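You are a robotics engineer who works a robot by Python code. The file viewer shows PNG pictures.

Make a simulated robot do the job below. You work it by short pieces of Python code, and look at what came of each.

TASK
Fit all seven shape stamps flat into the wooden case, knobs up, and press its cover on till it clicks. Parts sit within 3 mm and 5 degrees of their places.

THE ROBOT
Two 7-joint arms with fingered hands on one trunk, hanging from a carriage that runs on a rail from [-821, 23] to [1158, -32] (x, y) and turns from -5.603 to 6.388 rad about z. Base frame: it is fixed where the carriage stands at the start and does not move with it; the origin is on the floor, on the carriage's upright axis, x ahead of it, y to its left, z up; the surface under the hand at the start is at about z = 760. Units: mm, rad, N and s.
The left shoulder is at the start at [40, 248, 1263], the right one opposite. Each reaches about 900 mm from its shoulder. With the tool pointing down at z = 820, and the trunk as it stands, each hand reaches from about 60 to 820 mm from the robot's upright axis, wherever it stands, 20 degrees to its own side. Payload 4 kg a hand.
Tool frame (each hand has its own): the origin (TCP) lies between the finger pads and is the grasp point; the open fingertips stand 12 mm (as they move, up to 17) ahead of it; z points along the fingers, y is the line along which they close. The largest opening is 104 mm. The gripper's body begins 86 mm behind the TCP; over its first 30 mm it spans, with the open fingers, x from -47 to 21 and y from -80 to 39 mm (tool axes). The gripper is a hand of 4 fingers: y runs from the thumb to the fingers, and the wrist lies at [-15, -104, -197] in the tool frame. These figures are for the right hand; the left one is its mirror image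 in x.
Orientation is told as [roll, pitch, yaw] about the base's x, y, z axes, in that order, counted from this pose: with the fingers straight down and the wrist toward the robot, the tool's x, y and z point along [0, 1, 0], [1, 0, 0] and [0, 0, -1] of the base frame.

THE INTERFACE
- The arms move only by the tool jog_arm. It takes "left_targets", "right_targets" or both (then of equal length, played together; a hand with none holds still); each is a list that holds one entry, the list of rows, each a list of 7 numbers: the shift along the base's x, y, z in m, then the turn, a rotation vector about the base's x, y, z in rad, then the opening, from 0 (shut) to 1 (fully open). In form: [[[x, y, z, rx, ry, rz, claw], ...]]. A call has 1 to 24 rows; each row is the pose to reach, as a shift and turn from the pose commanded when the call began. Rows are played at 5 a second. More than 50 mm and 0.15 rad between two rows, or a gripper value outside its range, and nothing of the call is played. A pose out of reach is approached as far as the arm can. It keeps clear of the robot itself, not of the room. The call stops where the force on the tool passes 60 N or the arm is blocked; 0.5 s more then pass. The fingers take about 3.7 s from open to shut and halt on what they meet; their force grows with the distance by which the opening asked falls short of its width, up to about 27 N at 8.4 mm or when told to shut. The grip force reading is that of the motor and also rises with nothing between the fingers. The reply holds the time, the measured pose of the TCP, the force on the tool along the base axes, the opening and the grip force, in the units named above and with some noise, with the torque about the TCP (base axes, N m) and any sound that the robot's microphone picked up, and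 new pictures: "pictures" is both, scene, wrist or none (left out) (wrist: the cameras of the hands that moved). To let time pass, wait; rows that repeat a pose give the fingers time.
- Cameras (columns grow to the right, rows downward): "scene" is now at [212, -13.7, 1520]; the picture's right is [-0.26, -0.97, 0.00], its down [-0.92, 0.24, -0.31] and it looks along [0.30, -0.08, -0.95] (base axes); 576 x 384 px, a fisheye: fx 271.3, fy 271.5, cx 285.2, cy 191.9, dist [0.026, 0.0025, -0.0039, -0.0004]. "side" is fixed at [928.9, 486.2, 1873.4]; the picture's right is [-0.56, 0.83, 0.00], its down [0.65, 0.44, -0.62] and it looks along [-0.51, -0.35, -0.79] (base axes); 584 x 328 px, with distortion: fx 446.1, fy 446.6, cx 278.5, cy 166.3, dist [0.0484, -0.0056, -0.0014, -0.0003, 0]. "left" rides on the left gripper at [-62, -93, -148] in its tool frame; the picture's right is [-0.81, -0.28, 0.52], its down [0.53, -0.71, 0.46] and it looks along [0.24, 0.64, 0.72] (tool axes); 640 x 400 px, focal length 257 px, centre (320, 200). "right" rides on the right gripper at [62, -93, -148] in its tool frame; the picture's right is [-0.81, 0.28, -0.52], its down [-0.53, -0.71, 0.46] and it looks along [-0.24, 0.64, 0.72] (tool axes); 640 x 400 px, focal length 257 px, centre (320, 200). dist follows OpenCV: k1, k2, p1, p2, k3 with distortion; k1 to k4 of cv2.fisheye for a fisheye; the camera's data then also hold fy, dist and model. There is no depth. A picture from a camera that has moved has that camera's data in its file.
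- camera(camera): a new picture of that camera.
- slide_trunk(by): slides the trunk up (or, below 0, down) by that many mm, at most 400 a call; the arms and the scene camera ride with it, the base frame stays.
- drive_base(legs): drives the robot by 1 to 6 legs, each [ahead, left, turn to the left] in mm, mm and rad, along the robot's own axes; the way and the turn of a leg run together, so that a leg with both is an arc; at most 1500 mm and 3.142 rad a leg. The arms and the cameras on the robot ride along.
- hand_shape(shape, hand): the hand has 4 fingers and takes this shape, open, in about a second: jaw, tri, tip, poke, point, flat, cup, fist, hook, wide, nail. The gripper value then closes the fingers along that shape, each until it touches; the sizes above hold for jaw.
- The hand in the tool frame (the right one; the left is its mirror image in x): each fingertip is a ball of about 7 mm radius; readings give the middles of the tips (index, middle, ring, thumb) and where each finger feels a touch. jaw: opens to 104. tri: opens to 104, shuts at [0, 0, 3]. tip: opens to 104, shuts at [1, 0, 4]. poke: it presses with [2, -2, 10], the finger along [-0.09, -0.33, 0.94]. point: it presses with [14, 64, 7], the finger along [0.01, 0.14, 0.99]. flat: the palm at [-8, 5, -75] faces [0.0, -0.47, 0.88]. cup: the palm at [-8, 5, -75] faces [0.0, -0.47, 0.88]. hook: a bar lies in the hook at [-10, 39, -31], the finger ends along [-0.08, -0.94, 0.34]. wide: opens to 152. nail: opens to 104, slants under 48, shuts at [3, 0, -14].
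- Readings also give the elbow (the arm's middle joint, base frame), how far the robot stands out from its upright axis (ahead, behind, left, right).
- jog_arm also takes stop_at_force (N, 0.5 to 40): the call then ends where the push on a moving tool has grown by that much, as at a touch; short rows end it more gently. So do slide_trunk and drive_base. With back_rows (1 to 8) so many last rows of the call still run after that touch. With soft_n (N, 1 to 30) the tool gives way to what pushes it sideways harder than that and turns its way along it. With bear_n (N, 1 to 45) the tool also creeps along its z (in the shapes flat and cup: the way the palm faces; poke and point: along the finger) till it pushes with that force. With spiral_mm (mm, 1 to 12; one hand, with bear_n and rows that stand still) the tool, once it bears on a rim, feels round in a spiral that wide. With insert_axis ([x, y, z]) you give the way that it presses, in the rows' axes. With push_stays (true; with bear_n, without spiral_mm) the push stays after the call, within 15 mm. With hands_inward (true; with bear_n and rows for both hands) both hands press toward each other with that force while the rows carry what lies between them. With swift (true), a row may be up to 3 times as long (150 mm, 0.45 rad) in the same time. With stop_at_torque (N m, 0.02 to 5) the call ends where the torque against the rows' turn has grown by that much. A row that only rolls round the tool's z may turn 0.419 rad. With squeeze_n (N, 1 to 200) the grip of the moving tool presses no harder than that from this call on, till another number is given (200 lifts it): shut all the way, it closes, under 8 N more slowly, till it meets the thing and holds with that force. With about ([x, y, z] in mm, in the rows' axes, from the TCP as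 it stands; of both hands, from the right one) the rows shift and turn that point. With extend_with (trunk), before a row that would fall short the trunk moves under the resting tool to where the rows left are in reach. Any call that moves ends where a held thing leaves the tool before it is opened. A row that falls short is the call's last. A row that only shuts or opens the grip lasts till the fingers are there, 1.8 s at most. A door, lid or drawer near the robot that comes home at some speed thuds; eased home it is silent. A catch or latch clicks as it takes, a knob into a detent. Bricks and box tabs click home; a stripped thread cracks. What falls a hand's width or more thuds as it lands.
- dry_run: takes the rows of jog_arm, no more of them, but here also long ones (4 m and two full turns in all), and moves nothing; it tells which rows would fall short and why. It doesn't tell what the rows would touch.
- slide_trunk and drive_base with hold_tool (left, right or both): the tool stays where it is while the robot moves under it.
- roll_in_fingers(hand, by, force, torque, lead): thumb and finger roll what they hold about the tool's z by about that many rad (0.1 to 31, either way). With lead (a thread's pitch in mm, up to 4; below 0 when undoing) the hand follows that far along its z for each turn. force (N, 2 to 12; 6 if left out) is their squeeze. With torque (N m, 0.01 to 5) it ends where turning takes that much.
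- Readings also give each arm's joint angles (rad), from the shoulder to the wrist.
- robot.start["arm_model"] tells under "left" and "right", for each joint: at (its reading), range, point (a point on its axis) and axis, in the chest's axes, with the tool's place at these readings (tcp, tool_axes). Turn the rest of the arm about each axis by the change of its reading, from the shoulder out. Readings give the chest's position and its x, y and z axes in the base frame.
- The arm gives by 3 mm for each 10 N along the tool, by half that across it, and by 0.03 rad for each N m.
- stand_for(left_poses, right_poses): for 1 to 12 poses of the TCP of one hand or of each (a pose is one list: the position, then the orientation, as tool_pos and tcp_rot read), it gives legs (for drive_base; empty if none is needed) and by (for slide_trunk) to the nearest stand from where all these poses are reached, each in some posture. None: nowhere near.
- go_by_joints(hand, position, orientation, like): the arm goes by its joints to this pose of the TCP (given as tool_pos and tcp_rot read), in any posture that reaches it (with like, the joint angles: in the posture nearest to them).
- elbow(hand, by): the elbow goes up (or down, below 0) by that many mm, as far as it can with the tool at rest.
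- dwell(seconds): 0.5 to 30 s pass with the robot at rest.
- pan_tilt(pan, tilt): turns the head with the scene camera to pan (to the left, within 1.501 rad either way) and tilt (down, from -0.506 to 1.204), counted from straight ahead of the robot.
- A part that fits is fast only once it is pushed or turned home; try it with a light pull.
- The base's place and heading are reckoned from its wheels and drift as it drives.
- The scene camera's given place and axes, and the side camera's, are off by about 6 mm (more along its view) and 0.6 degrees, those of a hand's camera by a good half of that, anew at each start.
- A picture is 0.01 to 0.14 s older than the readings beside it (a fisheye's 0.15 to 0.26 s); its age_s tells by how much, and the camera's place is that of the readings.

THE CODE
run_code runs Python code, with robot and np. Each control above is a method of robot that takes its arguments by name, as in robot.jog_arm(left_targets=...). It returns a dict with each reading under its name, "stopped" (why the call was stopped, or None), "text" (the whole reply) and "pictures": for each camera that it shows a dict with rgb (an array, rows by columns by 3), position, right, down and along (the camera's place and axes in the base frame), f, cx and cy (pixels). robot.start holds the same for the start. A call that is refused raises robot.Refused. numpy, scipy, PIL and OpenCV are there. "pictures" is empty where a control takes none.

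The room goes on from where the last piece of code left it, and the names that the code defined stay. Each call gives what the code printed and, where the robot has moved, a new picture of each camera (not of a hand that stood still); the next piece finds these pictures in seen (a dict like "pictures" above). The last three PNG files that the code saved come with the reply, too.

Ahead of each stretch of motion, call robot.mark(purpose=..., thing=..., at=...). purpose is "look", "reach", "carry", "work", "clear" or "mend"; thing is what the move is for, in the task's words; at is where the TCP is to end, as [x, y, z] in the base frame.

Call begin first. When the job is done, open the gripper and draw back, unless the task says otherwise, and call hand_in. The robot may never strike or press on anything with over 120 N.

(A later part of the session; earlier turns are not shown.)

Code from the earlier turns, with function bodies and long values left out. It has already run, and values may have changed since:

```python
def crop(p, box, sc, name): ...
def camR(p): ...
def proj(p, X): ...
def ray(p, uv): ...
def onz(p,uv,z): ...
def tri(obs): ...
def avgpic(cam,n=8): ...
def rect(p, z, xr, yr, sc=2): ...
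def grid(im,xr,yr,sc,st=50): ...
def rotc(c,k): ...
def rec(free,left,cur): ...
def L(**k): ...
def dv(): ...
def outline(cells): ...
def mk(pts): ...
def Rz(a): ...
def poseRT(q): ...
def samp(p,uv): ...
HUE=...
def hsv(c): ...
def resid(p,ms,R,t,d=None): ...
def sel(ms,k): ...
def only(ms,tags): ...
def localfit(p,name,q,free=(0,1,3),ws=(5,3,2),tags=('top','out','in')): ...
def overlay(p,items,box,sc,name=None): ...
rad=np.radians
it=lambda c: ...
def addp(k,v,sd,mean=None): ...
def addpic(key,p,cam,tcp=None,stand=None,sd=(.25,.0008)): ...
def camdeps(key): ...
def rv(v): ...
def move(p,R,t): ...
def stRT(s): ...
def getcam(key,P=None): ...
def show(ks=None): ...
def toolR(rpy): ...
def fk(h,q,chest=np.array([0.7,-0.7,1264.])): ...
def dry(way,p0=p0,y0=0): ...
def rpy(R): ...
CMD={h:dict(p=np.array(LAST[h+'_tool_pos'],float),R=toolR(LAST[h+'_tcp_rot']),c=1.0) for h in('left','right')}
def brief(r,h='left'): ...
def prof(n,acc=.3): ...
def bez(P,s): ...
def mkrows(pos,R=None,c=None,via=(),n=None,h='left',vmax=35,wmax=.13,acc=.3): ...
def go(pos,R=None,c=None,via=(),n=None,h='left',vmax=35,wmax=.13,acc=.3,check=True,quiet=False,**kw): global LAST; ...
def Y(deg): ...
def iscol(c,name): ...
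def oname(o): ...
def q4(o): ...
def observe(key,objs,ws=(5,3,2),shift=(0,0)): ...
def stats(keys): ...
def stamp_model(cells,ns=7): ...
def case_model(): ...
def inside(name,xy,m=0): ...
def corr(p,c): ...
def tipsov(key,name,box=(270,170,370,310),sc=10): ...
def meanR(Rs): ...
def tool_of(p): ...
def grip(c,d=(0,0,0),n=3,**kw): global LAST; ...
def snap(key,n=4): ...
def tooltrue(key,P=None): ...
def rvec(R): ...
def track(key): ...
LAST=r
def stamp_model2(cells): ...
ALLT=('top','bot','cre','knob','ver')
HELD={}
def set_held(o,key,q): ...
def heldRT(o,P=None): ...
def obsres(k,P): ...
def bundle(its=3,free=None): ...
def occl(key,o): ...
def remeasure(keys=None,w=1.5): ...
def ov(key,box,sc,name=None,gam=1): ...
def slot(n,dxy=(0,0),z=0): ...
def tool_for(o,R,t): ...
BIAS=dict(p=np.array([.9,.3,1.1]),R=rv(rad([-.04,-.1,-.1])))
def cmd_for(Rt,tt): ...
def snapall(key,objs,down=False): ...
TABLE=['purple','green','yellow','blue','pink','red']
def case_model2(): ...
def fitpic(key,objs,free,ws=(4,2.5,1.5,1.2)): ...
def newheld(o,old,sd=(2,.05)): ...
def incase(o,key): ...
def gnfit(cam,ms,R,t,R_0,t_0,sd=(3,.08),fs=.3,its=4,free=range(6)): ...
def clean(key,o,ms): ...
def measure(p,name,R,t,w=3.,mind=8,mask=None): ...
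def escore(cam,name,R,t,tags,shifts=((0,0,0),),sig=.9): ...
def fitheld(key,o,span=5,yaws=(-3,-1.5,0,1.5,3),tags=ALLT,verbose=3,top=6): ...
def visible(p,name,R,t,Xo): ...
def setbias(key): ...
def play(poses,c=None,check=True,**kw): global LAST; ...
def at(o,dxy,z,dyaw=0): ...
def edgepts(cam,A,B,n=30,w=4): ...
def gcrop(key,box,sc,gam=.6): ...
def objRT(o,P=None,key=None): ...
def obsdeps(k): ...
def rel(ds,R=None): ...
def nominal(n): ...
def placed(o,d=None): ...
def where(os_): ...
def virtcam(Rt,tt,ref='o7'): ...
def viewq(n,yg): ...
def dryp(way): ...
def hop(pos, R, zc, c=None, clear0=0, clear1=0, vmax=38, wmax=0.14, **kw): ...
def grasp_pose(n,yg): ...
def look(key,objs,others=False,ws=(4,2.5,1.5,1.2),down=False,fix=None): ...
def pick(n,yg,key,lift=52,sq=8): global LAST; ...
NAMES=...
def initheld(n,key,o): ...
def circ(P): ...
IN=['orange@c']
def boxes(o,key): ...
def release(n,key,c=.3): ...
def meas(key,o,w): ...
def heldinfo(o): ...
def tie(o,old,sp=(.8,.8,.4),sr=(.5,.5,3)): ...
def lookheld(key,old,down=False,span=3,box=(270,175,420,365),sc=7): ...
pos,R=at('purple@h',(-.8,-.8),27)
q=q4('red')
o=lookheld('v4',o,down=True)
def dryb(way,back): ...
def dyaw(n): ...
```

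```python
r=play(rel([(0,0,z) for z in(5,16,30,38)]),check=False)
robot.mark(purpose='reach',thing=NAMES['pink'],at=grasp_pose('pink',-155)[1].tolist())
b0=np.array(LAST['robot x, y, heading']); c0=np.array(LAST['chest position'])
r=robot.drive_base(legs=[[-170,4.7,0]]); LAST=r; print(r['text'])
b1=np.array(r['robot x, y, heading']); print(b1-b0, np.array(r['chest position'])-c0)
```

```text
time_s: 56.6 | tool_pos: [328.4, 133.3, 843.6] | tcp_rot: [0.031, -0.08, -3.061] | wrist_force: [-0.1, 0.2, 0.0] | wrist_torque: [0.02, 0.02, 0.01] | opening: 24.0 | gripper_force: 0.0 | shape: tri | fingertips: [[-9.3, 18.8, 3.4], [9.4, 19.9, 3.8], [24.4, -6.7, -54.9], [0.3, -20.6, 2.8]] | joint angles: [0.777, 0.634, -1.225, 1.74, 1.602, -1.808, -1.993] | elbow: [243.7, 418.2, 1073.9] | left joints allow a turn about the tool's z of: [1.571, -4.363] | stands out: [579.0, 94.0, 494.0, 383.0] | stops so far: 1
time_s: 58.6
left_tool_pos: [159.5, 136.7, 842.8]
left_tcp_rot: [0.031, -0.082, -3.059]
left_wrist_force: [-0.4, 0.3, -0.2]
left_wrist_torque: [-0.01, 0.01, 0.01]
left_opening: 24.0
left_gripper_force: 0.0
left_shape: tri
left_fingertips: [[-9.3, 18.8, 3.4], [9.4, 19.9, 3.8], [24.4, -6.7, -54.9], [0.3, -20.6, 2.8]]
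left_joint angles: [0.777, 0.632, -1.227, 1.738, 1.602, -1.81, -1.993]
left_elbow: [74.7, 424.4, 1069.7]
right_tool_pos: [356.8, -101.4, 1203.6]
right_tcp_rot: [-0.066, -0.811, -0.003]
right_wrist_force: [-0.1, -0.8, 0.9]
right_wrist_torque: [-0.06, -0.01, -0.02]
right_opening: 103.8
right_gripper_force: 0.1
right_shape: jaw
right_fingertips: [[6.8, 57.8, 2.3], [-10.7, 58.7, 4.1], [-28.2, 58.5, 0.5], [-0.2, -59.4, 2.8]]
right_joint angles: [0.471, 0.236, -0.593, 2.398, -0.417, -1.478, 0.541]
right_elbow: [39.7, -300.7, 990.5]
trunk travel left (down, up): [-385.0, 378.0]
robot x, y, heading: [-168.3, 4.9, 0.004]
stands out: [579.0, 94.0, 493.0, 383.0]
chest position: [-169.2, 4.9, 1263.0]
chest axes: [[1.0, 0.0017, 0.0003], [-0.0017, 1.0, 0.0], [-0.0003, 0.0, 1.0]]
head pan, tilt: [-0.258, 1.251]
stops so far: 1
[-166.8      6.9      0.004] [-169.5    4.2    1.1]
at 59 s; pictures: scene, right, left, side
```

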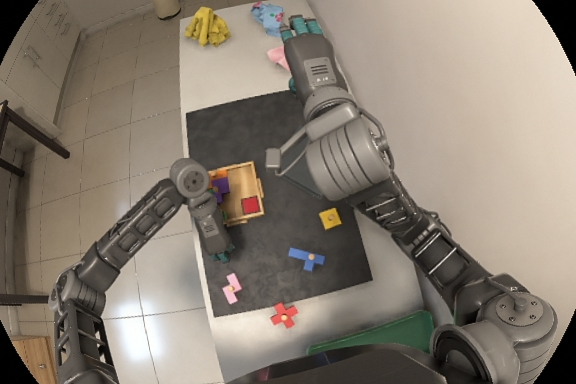

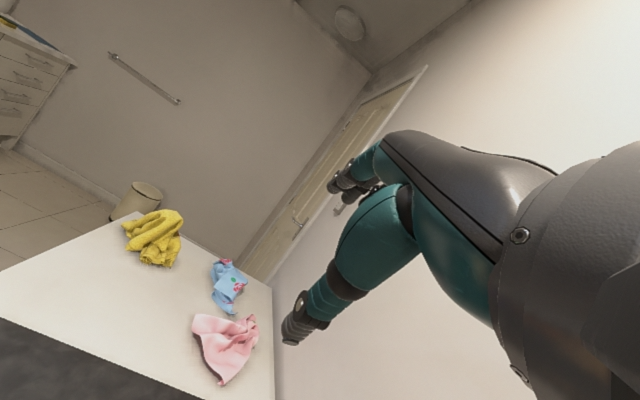

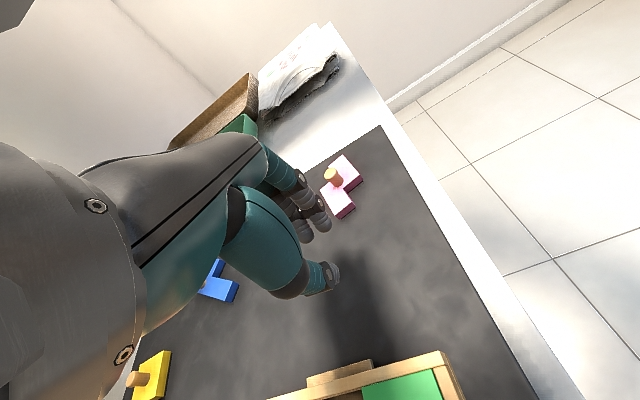

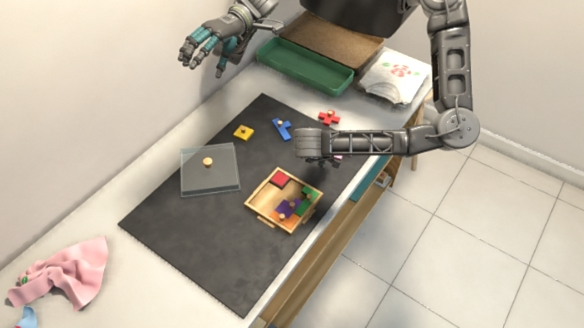

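```python
CMD['left']['p']=CMD['left']['p']+[-169.7,4.7,0]
STAND='b'; addp('st_b',np.zeros(6),[2,2,.5,.001,.001,.005])
def iscol(c,name):
    h=hsv(c); h0,w=HUE[name]
    ok=(np.abs((h[...,0]-h0+180)%360-180)<w)
    if name=='case': return (ok&(h[...,1]>.22)&(h[...,2]>.25))|((h[...,1]<.25)&(h[...,2]>.8))
    if name=='orange': return ok&(h[...,1]>.4)&(h[...,2]>.2)
    if name=='pink': return ok&(h[...,1]>np.where(h[...,2]>.85,.08,.2))&(h[...,2]>.2)
    return ok&(h[...,1]>.2)&(h[...,2]>.2)
HUE['pink']=(335,33); HUE['purple']=(290,45); HUE['yellow']=(50,14)
look('p0',TABLE+['case']+IN,others=True,ws=(5,3,2,1.2))
fitpic('p0scene',TABLE+['case'],['n_p0scene'],ws=(2,1.2))
for o in TABLE: 
    if o!='pink': meas('p0side',o,1.2)
for i in range(2): bundle(2); remeasure(['p0','p0scene','p0side','v3','v4','v5'],1.2)
bundle(2); stats(['p0','p0scene']); track('p0'); show(['st_b','o_pink','o_blue','o_yellow','o_red','cam_left','z0']); where(IN)
setbias('p0'); BIAS['R']=np.eye(3)
pos,R=cmd_for(*grasp_pose('pink',-155))
r=go(pos,R,c=.33,via=[[pos[0]+25,pos[1],843],[pos[0],pos[1],843],[pos[0],pos[1],830]],n=8)
look('p1',TABLE+['case']+IN,others=True); bundle(2); stats(['p1']); track('p1')
print('to go',(grasp_pose('pink',-155)[1]-tooltrue('p1')[1]).round(2))
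ov('p0',(100,100,500,400),3.5,'a.png');ov('p1',(220,130,440,350),5,'b.png');
```

```text
p0 true [158.88 137.78 843.07] true-cmd [-0.33  0.66 -0.38] [ 0.39 -0.33 -0.1 ]
('p0', 'yellow') 68 0.07; ('p0', 'blue') 51 0.10; ('p0', 'pink') 34 0.21; ('p0', 'case') 38 0.08; ('p0scene', 'yellow') 76 0.20; ('p0scene', 'blue') 97 0.09; ('p0scene', 'pink') 72 0.07; ('p0scene', 'red') 101 0.35; ('p0scene', 'case') 125 0.16
   p0 true [158.78 137.83 842.73] true-cmd [-0.43  0.7  -0.72] [ 0.29 -0.32 -0.13]
st_b [ 0.38 -0.15 -0.96 -0.01 -0.    0.01] +- [0.54 0.57 0.37 0.05 0.05 0.06]
o_pink [ 45.74 146.7   11.95] +- [0.51 0.53 0.13]
o_blue [ 76.54 -83.44  59.93] +- [0.57 0.57 0.15]
o_yellow [ 167.02 -166.45    4.66] +- [0.57 0.56 0.28]
o_red [-58.14  28.06 768.4   13.8   -0.09  -7.6 ] +- [0.7  0.7  0.44 0.29 0.14 0.13]
cam_left [ 1.36  2.12 -3.54 -0.62 -0.2   0.01 -0.03 -0.21 -0.66] +- [0.26 0.28 0.41 0.06 0.05 0.06 0.23 0.19 0.17]
z0 [772.29] +- [0.41]
   orange@c off [1.01 0.96] deg 0.04
   green@c off [-0.88  0.89] deg 0.18
   purple@c off [2.17 1.63] deg -0.08
time_s: 60.5 | tool_pos: [45.2, 145.5, 798.3] | tcp_rot: [-0.007, 0.001, -2.708] | wrist_force: [-1.3, -0.3, -0.4] | wrist_torque: [0.0, 0.0, 0.04] | opening: 33.4 | gripper_force: 0.1 | shape: tri | fingertips: [[-9.0, 24.3, 3.4], [8.7, 23.9, 3.6], [24.4, -6.7, -54.9], [0.3, -25.3, 2.5]] | joint angles: [0.506, 0.873, -1.246, 2.096, 1.396, -1.45, -1.627] | elbow: [-9.2, 483.2, 1061.1] | left joints allow a turn about the tool's z of: [2.793, -4.014] | stands out: [579.0, 94.0, 552.0, 383.0] | stops so far: 1
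  rows 8 err [-0.44 -0.92 -1.01] [ 0.39  0.12 -0.16] stopped None
   p1 true [ 44.07 145.87 798.46] true-cmd [-1.57 -0.54 -0.85] [ 0.47  0.01 -0.2 ]
('p1', 'blue') 32 0.05; ('p1', 'pink') 84 0.09
   p1 true [ 43.86 146.08 798.48] true-cmd [-1.78 -0.33 -0.83] [ 0.46  0.02 -0.21]
to go [1.07 1.22 0.06]
at 61 s; pictures: scene, left, side, a.png, b.png
```

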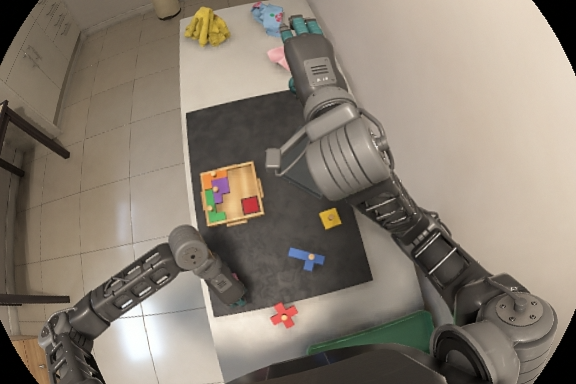

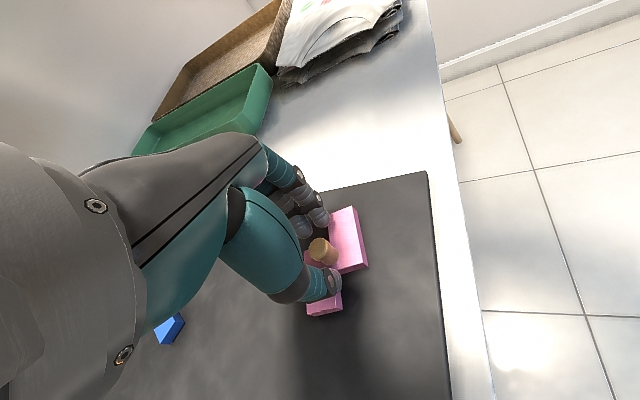

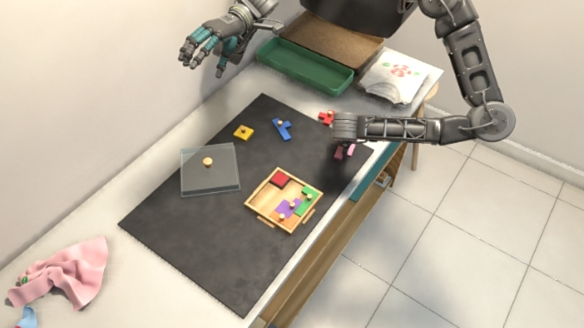

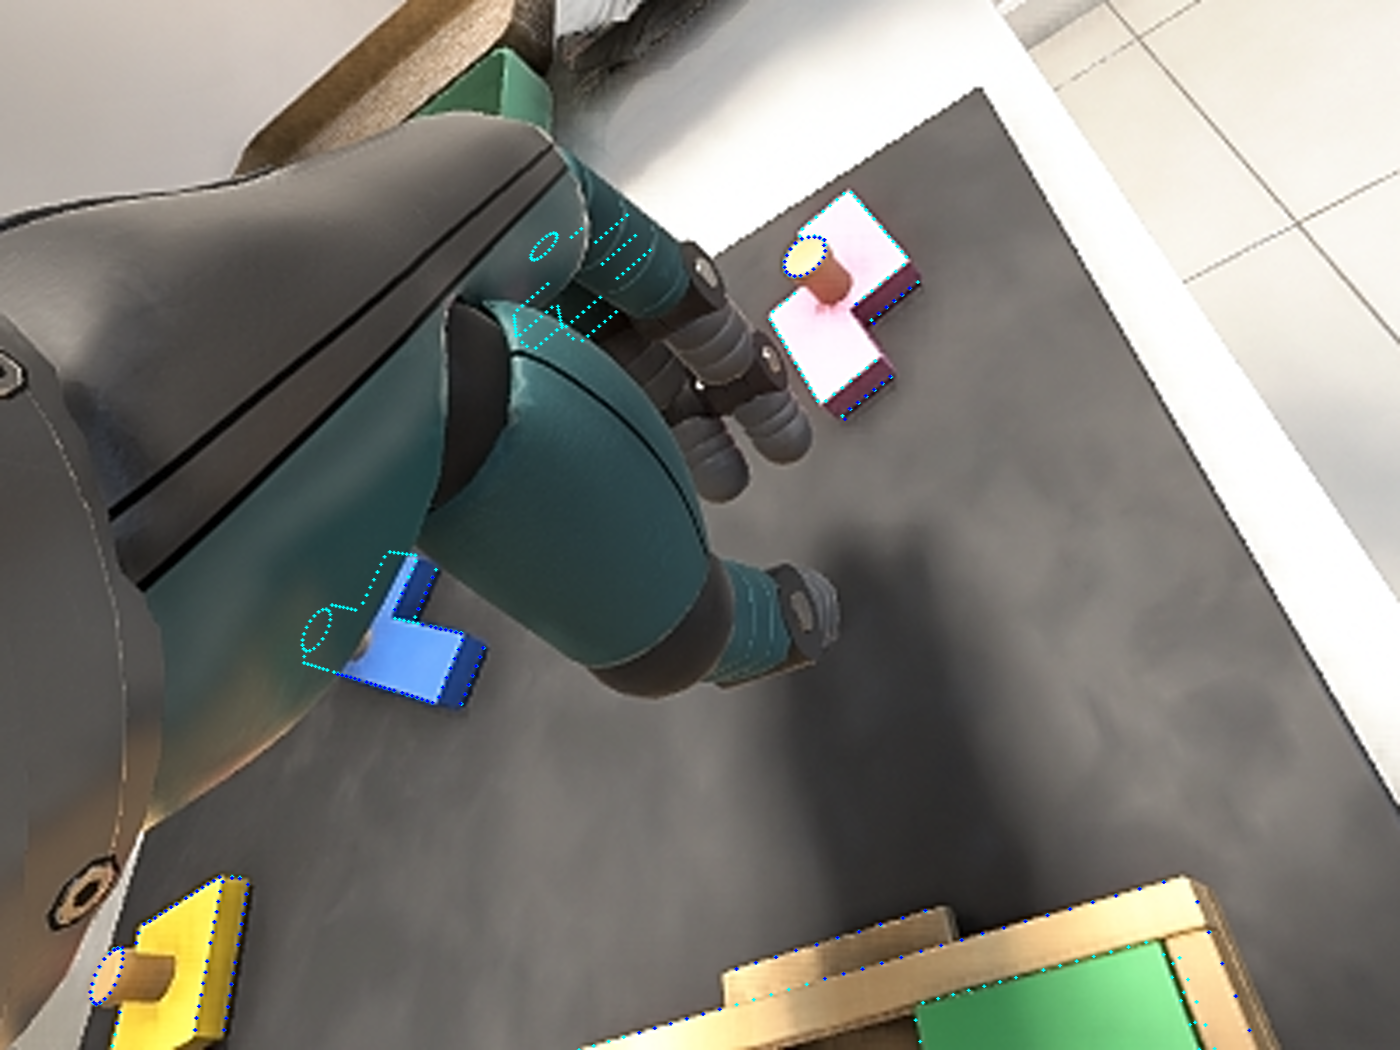

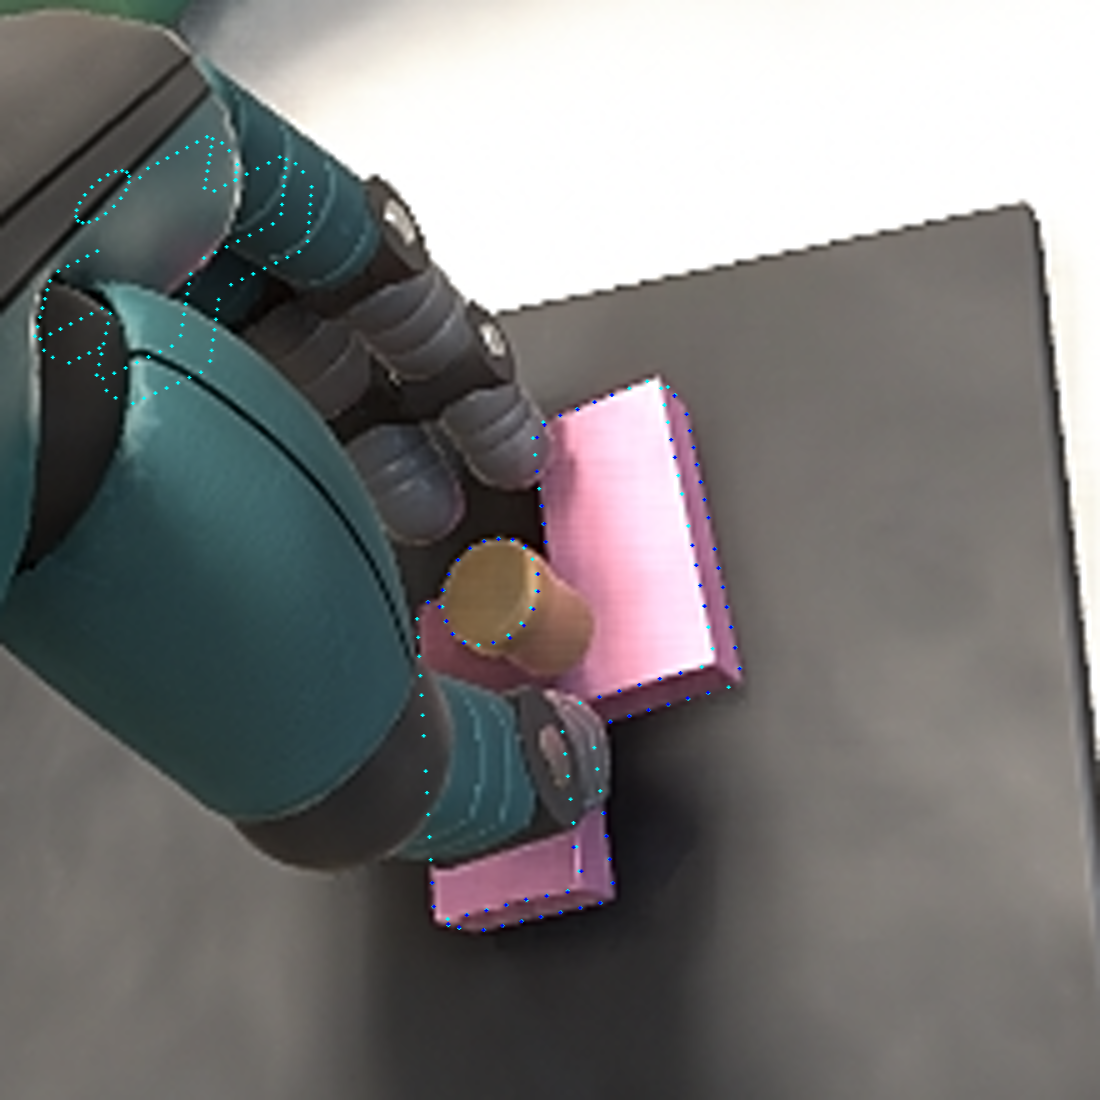

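```python
_isc=iscol
def iscol(c,name):
    ok=_isc(c,name)
    if name=='pink': ok|=(c[...,0]>240)&(c[...,2]>235)&(c[...,2]>=c[...,1]-1)
    return ok
pick('pink',-155,'p1',lift=52); TABLE.remove('pink')
initheld('pink','p1','pink@h'); look('p2',TABLE+['pink@h']); fitheld('p2','pink@h',yaws=(-6,-4,-2,0,2,4,6)); stats(['p2']); print(circ(np.array(LAST['left_fingertips'])[[0,1,3]]))
ov('p2',(280,195,400,340),8,'a.png',gam=.9);
```

```text
time_s: 62.2 | tool_pos: [43.2, 146.2, 798.6] | tcp_rot: [-0.007, 0.001, -2.708] | wrist_force: [-0.3, 0.5, -0.2] | mean force: [-0.05, -0.11, 0.06] | wrist_torque: [0.0, 0.01, 0.01] | opening: 7.2 | gripper_force: 8.4 | shape: tri | fingertips: [[-8.9, 6.8, 3.3], [7.6, 9.7, 3.9], [24.8, -6.9, -59.2], [0.7, -11.9, 2.1]] | touch: [[-4.3, 3.8, 2.2], [6.2, 6.4, 2.5], -, [-0.3, -6.6, 1.5]] | joint angles: [0.506, 0.876, -1.246, 2.096, 1.398, -1.45, -1.63] | elbow: [-10.2, 482.8, 1067.6] | left joints allow a turn about the tool's z of: [2.793, -4.014] | stands out: [579.0, 94.0, 552.0, 383.0] | stops so far: 1
time_s: 64.0 | tool_pos: [46.3, 147.6, 853.2] | tcp_rot: [-0.005, 0.001, -2.708] | wrist_force: [0.1, -0.4, -0.9] | wrist_torque: [0.01, 0.01, -0.01] | opening: 7.8 | gripper_force: 7.6 | shape: tri | fingertips: [[-8.3, 6.0, 4.0], [9.4, 9.2, 3.2], [25.4, -5.3, -66.1], [0.7, -11.9, 2.1]] | touch: [[-5.1, 3.9, 2.9], [5.6, 5.2, 2.6], -, [-0.6, -7.1, 0.9]] | joint angles: [0.555, 0.916, -1.19, 2.215, 1.478, -1.517, -1.548] | elbow: [-7.1, 494.5, 1083.1] | left joints allow a turn about the tool's z of: [2.967, -1.396] | stands out: [579.0, 94.0, 562.0, 383.0] | stops so far: 1
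   p2 true [ 45.6  148.7  851.89] true-cmd [-1.12  1.06  0.52] [ 0.35  0.02 -0.21]
    67.8 1102 knob [ 2.08 -0.29  2.48] axis [-0.83  2.51]
    67.8 1102 knob [ 2.08 -0.29  2.48] axis [-0.83  2.51]
    67.8 1102 knob [ 2.08 -0.29  2.48] axis [-0.83  2.51]
('p2', 'yellow') 22 0.03; ('p2', 'blue') 74 0.09; ('p2', 'pink@h') 84 0.10
(array([ 1.94, -0.07]), np.float64(11.9))
at 64 s; pictures: scene, left, side, a.png
```

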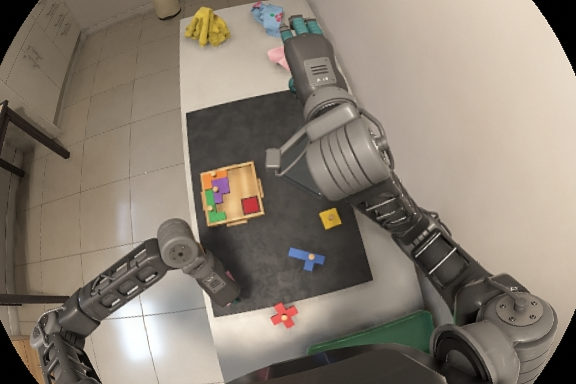

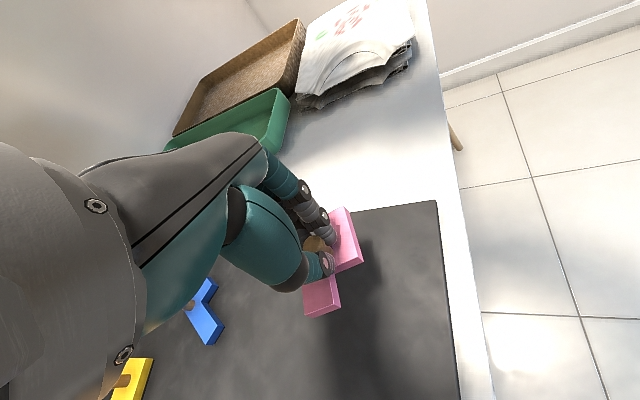

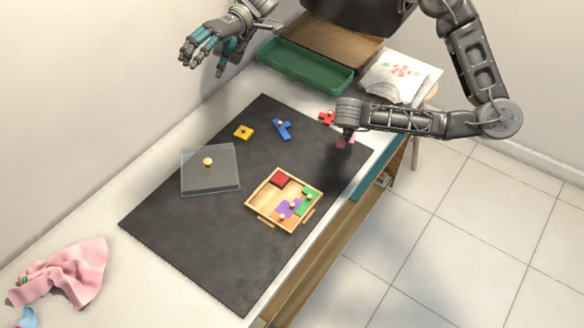

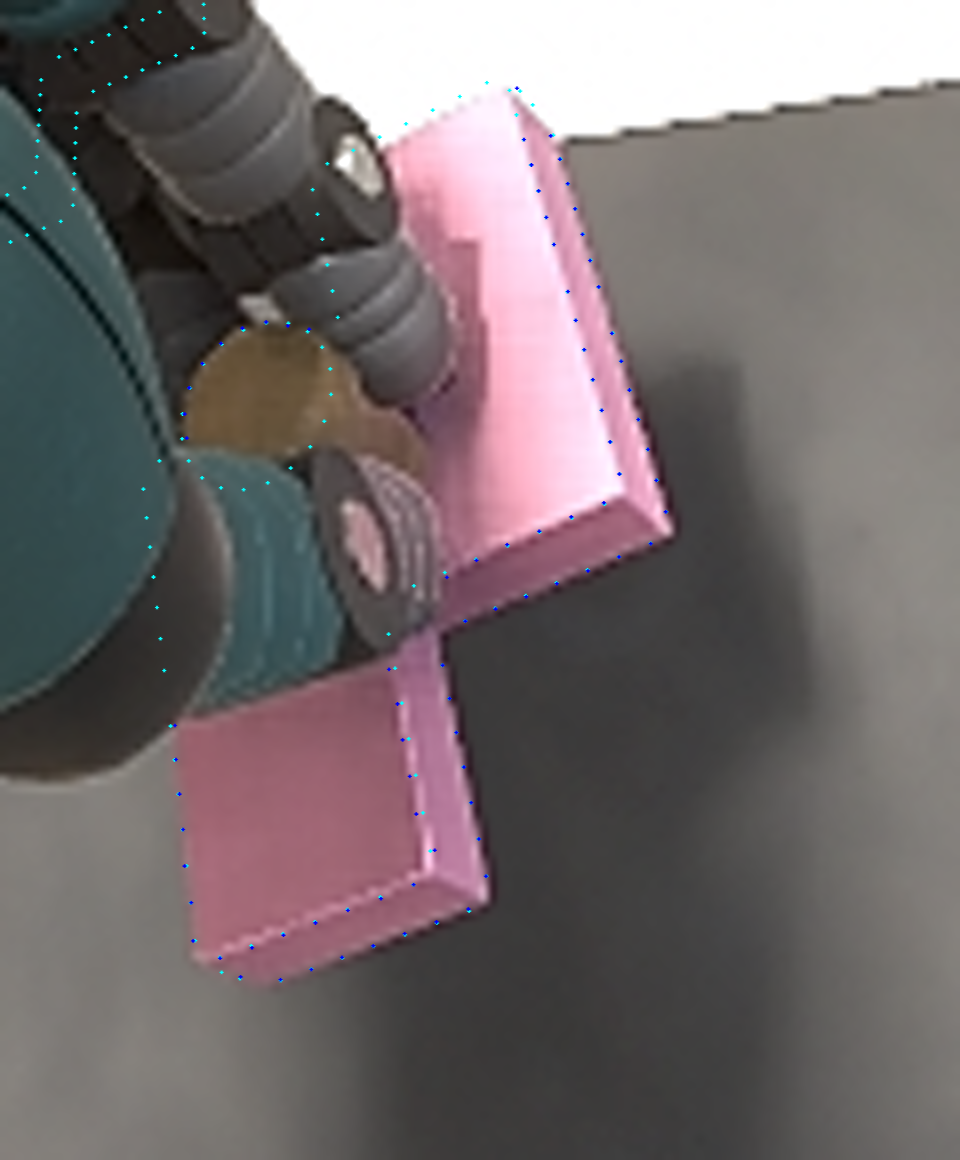

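```python
BIAS['p']=np.array([-.3,-.5,-.3]); BIAS['R']=rv(rad([.1,.1,0]))
pos,R=at('pink@h',(.6,.2),27); print(pos,np.degrees(rpy(R)))
r=hop(pos,R,851,clear0=0,clear1=2)
o=lookheld('p3','pink@h')
```

```text
[261.00976245 105.91533651 822.05475424] [ -0.74374308  -2.61535688 -84.89831156]
time_s: 67.3 | tool_pos: [260.3, 106.7, 822.6] | tcp_rot: [-0.015, -0.037, -1.484] | wrist_force: [0.1, 0.8, -0.4] | wrist_torque: [0.02, -0.01, 0.03] | opening: 6.5 | gripper_force: 7.8 | shape: tri | fingertips: [[-8.3, 6.0, 4.0], [8.8, 9.6, 3.1], [25.4, -5.3, -66.1], [0.7, -11.9, 2.1]] | touch: [[-4.8, 3.8, 3.7], [5.7, 5.4, 2.0], -, [1.1, -6.5, 1.2]] | joint angles: [0.546, 0.77, -0.981, 1.794, 1.36, -1.0, -0.813] | elbow: [15.8, 459.5, 1060.1] | left joints allow a turn about the tool's z of: [2.793, -2.793] | stands out: [579.0, 94.0, 537.0, 383.0] | stops so far: 1
   p3 true [258.65 106.51 822.56] true-cmd [-2.36  0.59  0.51] [ 0.45  0.18 -0.22]
    74.7 1459 knob [2.42 0.16 3.42] axis [0.66 3.09]
   pink@h knob [ 1.97 -0.33  2.08] axis [-0.88  2.47] yaw 173.41
   pink@hp3 knob [ 2.16 -0.01  2.8 ] axis [0.17 2.7 ] yaw 171.66
   p3 true [258.64 106.49 822.63] true-cmd [-2.37  0.57  0.58] [ 0.46  0.22 -0.22]
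('p3', 'yellow') 70 0.11; ('p3', 'blue') 78 0.10; ('p3', 'case') 111 0.12; ('p3', 'orange@c') 37 0.16; ('p3', 'green@c') 58 0.14; ('p3', 'purple@c') 37 0.28; ('p3', 'pink@hp3') 87 0.11
   pink@hp3 from its place [-1.74  1.1  27.2 ] rot [ 0.42  1.15 -1.94]
   orange@c off [1.02 0.96] deg 0.04
   green@c off [-0.86  0.87] deg 0.18
   purple@c off [2.05 1.53] deg 0.0
  tips centre (array([ 1.91, -0.08]), np.float64(11.88))
at 67 s; pictures: scene, left, side, a.png, b.png
```

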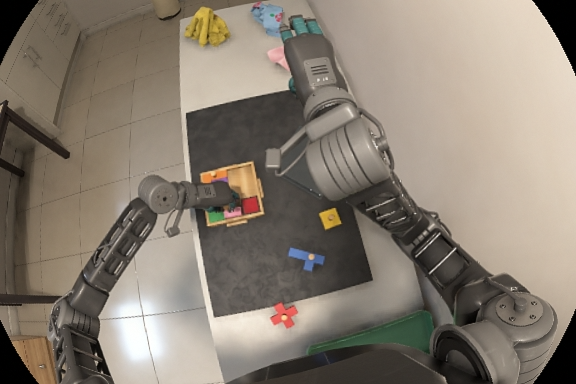

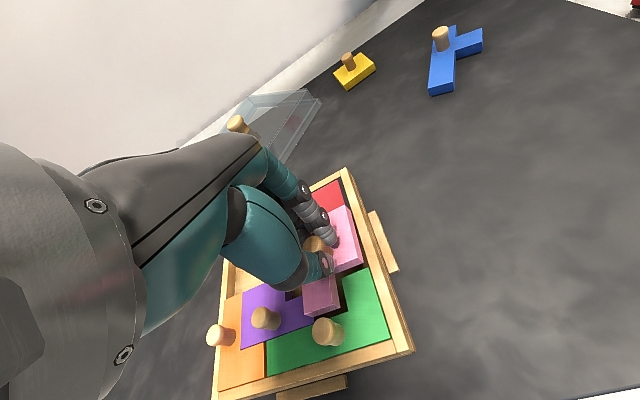

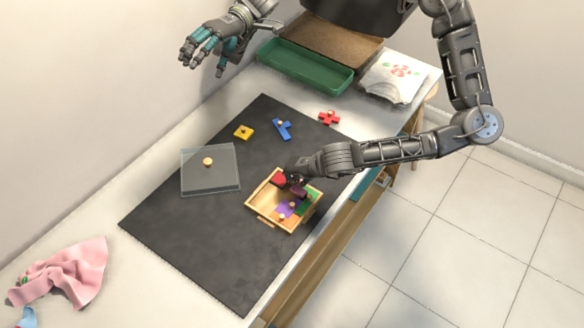

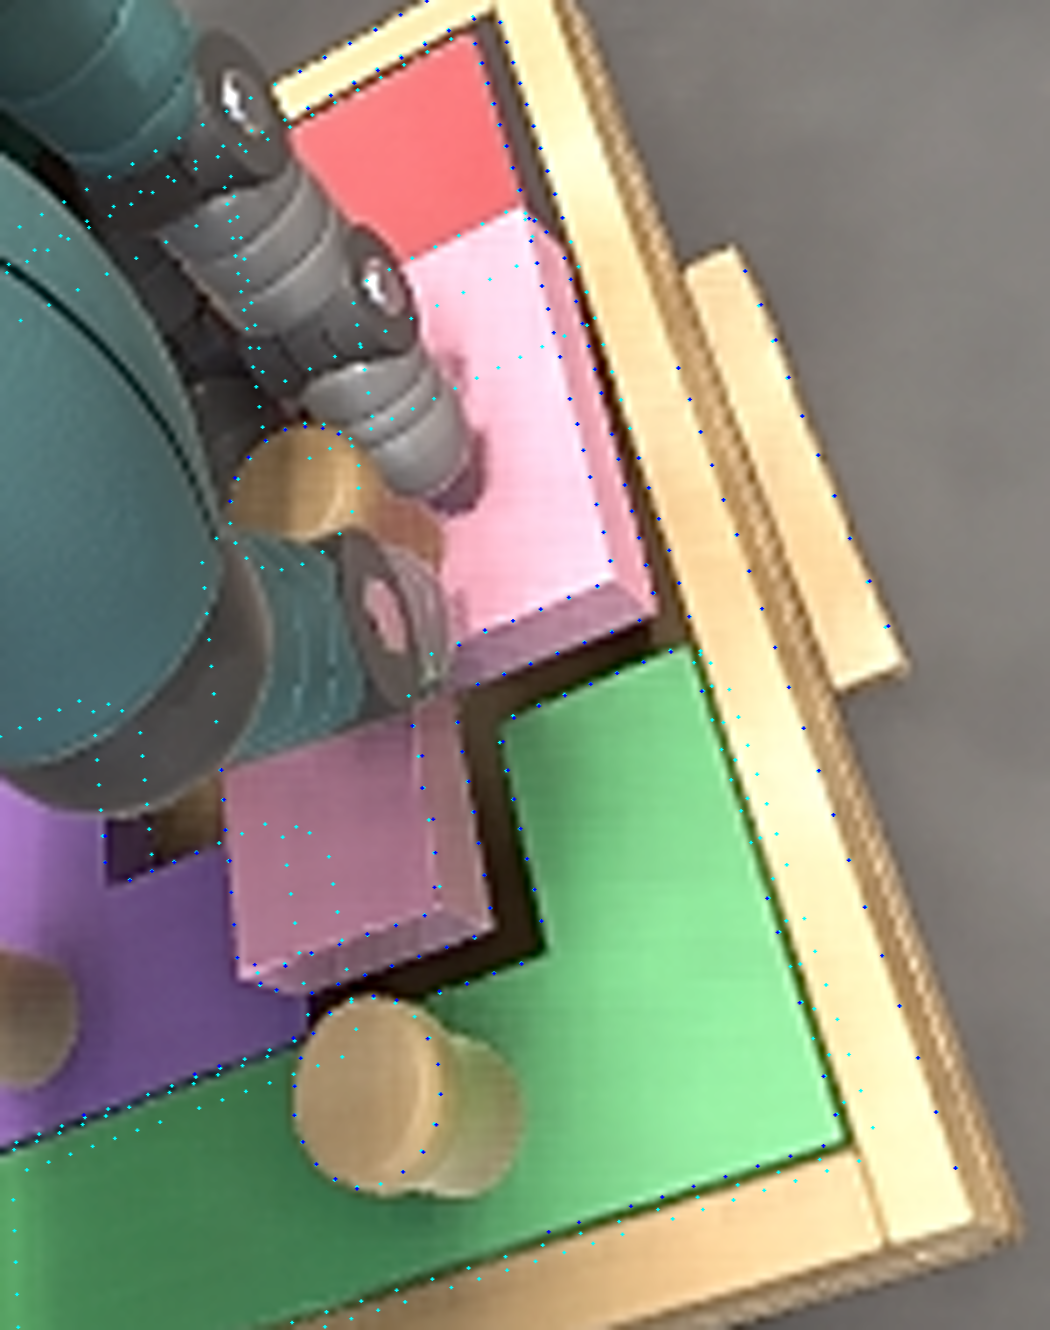

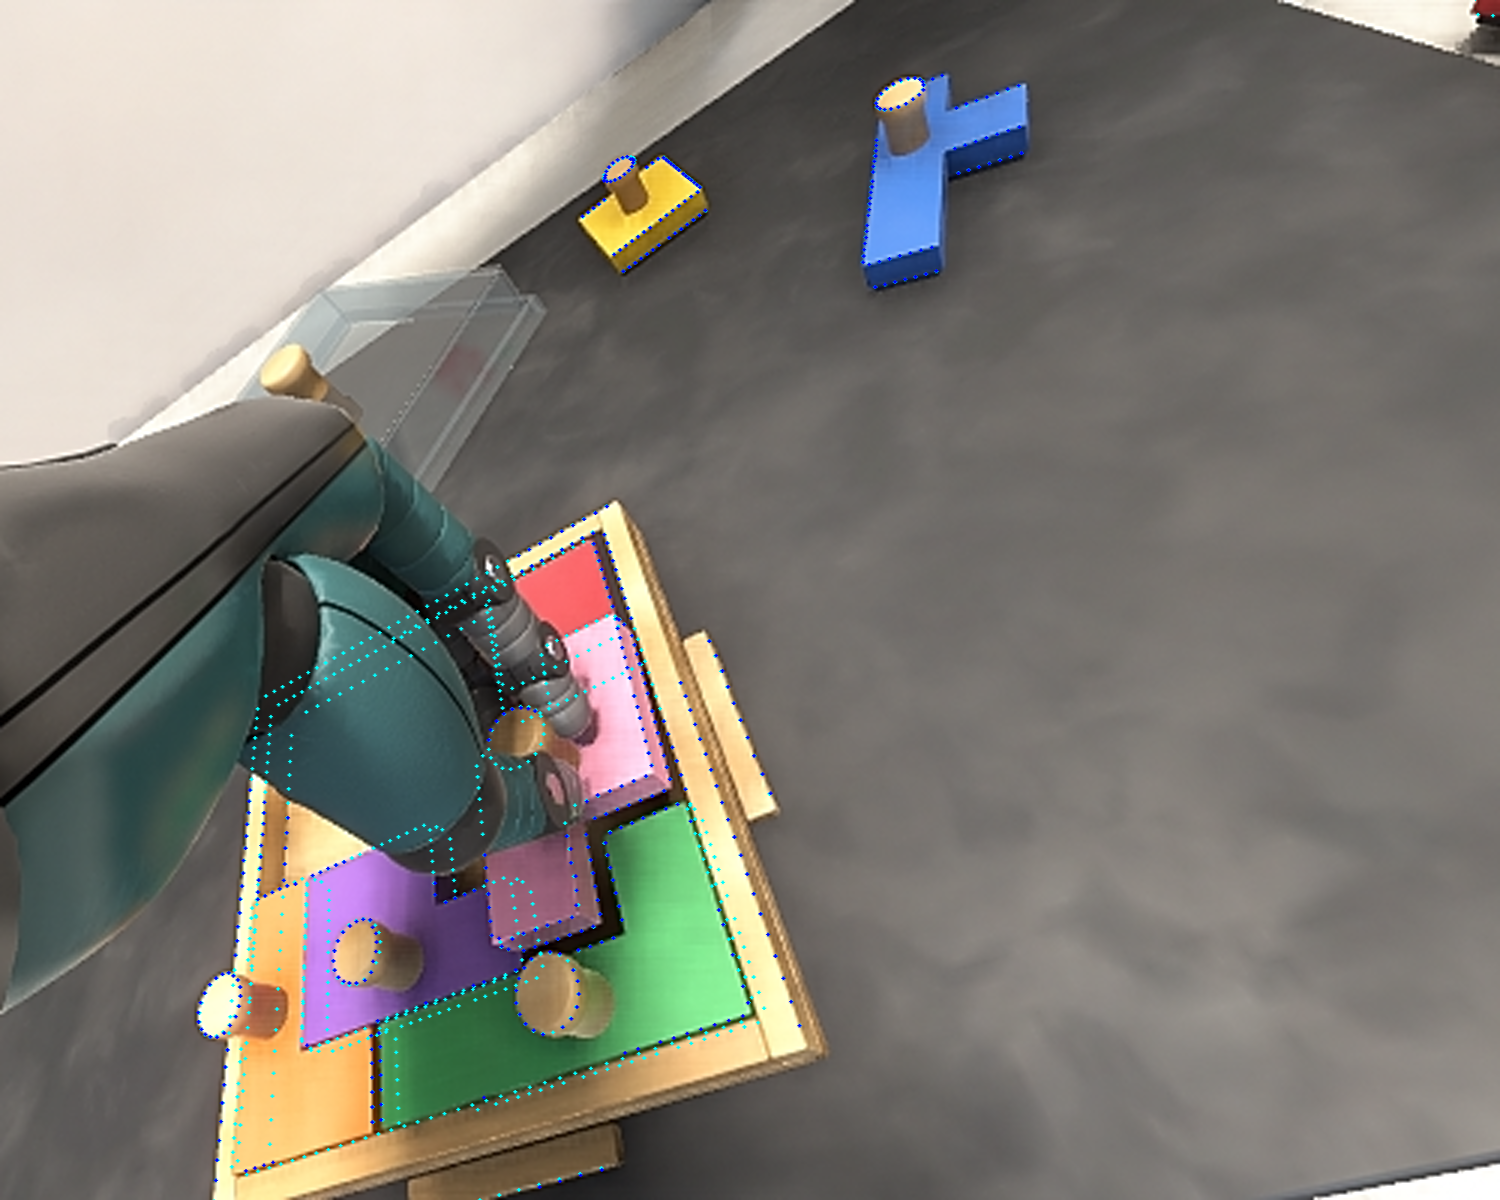

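```python
setbias('p3')
r=play([at(o,(.5,.3),z) for z in(26.5,25,22,18.5,14.5,11,9.3)],stop_at_force=3)
o=lookheld('p4',o,down=True)
```

```text
time_s: 69.0 | tool_pos: [261.3, 104.5, 804.1] | tcp_rot: [0.004, -0.051, -1.454] | wrist_force: [0.6, -0.7, -0.5] | wrist_torque: [-0.05, 0.01, -0.01] | opening: 6.6 | gripper_force: 7.7 | shape: tri | fingertips: [[-8.3, 6.0, 4.0], [8.8, 9.6, 3.1], [25.4, -5.3, -66.1], [0.7, -11.9, 2.1]] | touch: [[-5.6, 4.3, 2.8], [6.4, 6.8, 1.9], -, [0.5, -6.4, 0.9]] | joint angles: [0.513, 0.761, -0.984, 1.772, 1.326, -0.935, -0.817] | elbow: [10.0, 459.3, 1050.2] | left joints allow a turn about the tool's z of: [2.793, -2.793] | stands out: [579.0, 94.0, 535.0, 383.0] | stops so far: 1
   p4 true [261.06 105.   804.03] true-cmd [-1.71 -0.16 -0.09] [ 0.25  0.14 -0.1 ]
    43.8 1005 knob [2.49 0.47 3.37] axis [0.44 3.  ]
   pink@hp3 knob [ 2.1  -0.06  2.71] axis [0.16 2.71] yaw 171.63
   pink@hp4 knob [2.32 0.26 2.98] axis [0.33 2.84] yaw 171.34
   p4 true [261.09 104.99 804.01] true-cmd [-1.68 -0.18 -0.1 ] [ 0.26  0.15 -0.09]
('p4', 'yellow') 70 0.05; ('p4', 'blue') 68 0.08; ('p4', 'case') 117 0.09; ('p4', 'orange@c') 38 0.18; ('p4', 'green@c') 49 0.10; ('p4', 'purple@c') 38 0.20; ('p4', 'pink@hp4') 46 0.07
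   pink@hp4 from its place [ 1.42 -0.79  8.3 ] rot [-0.09  0.11 -0.16]
   orange@c off [1.02 0.96] deg 0.03
   green@c off [-0.84  0.86] deg 0.19
   purple@c off [2.07 1.46] deg 0.18
  tips centre (array([ 1.91, -0.08]), np.float64(11.88))
at 69 s; pictures: scene, left, side, a.png, b.png
```

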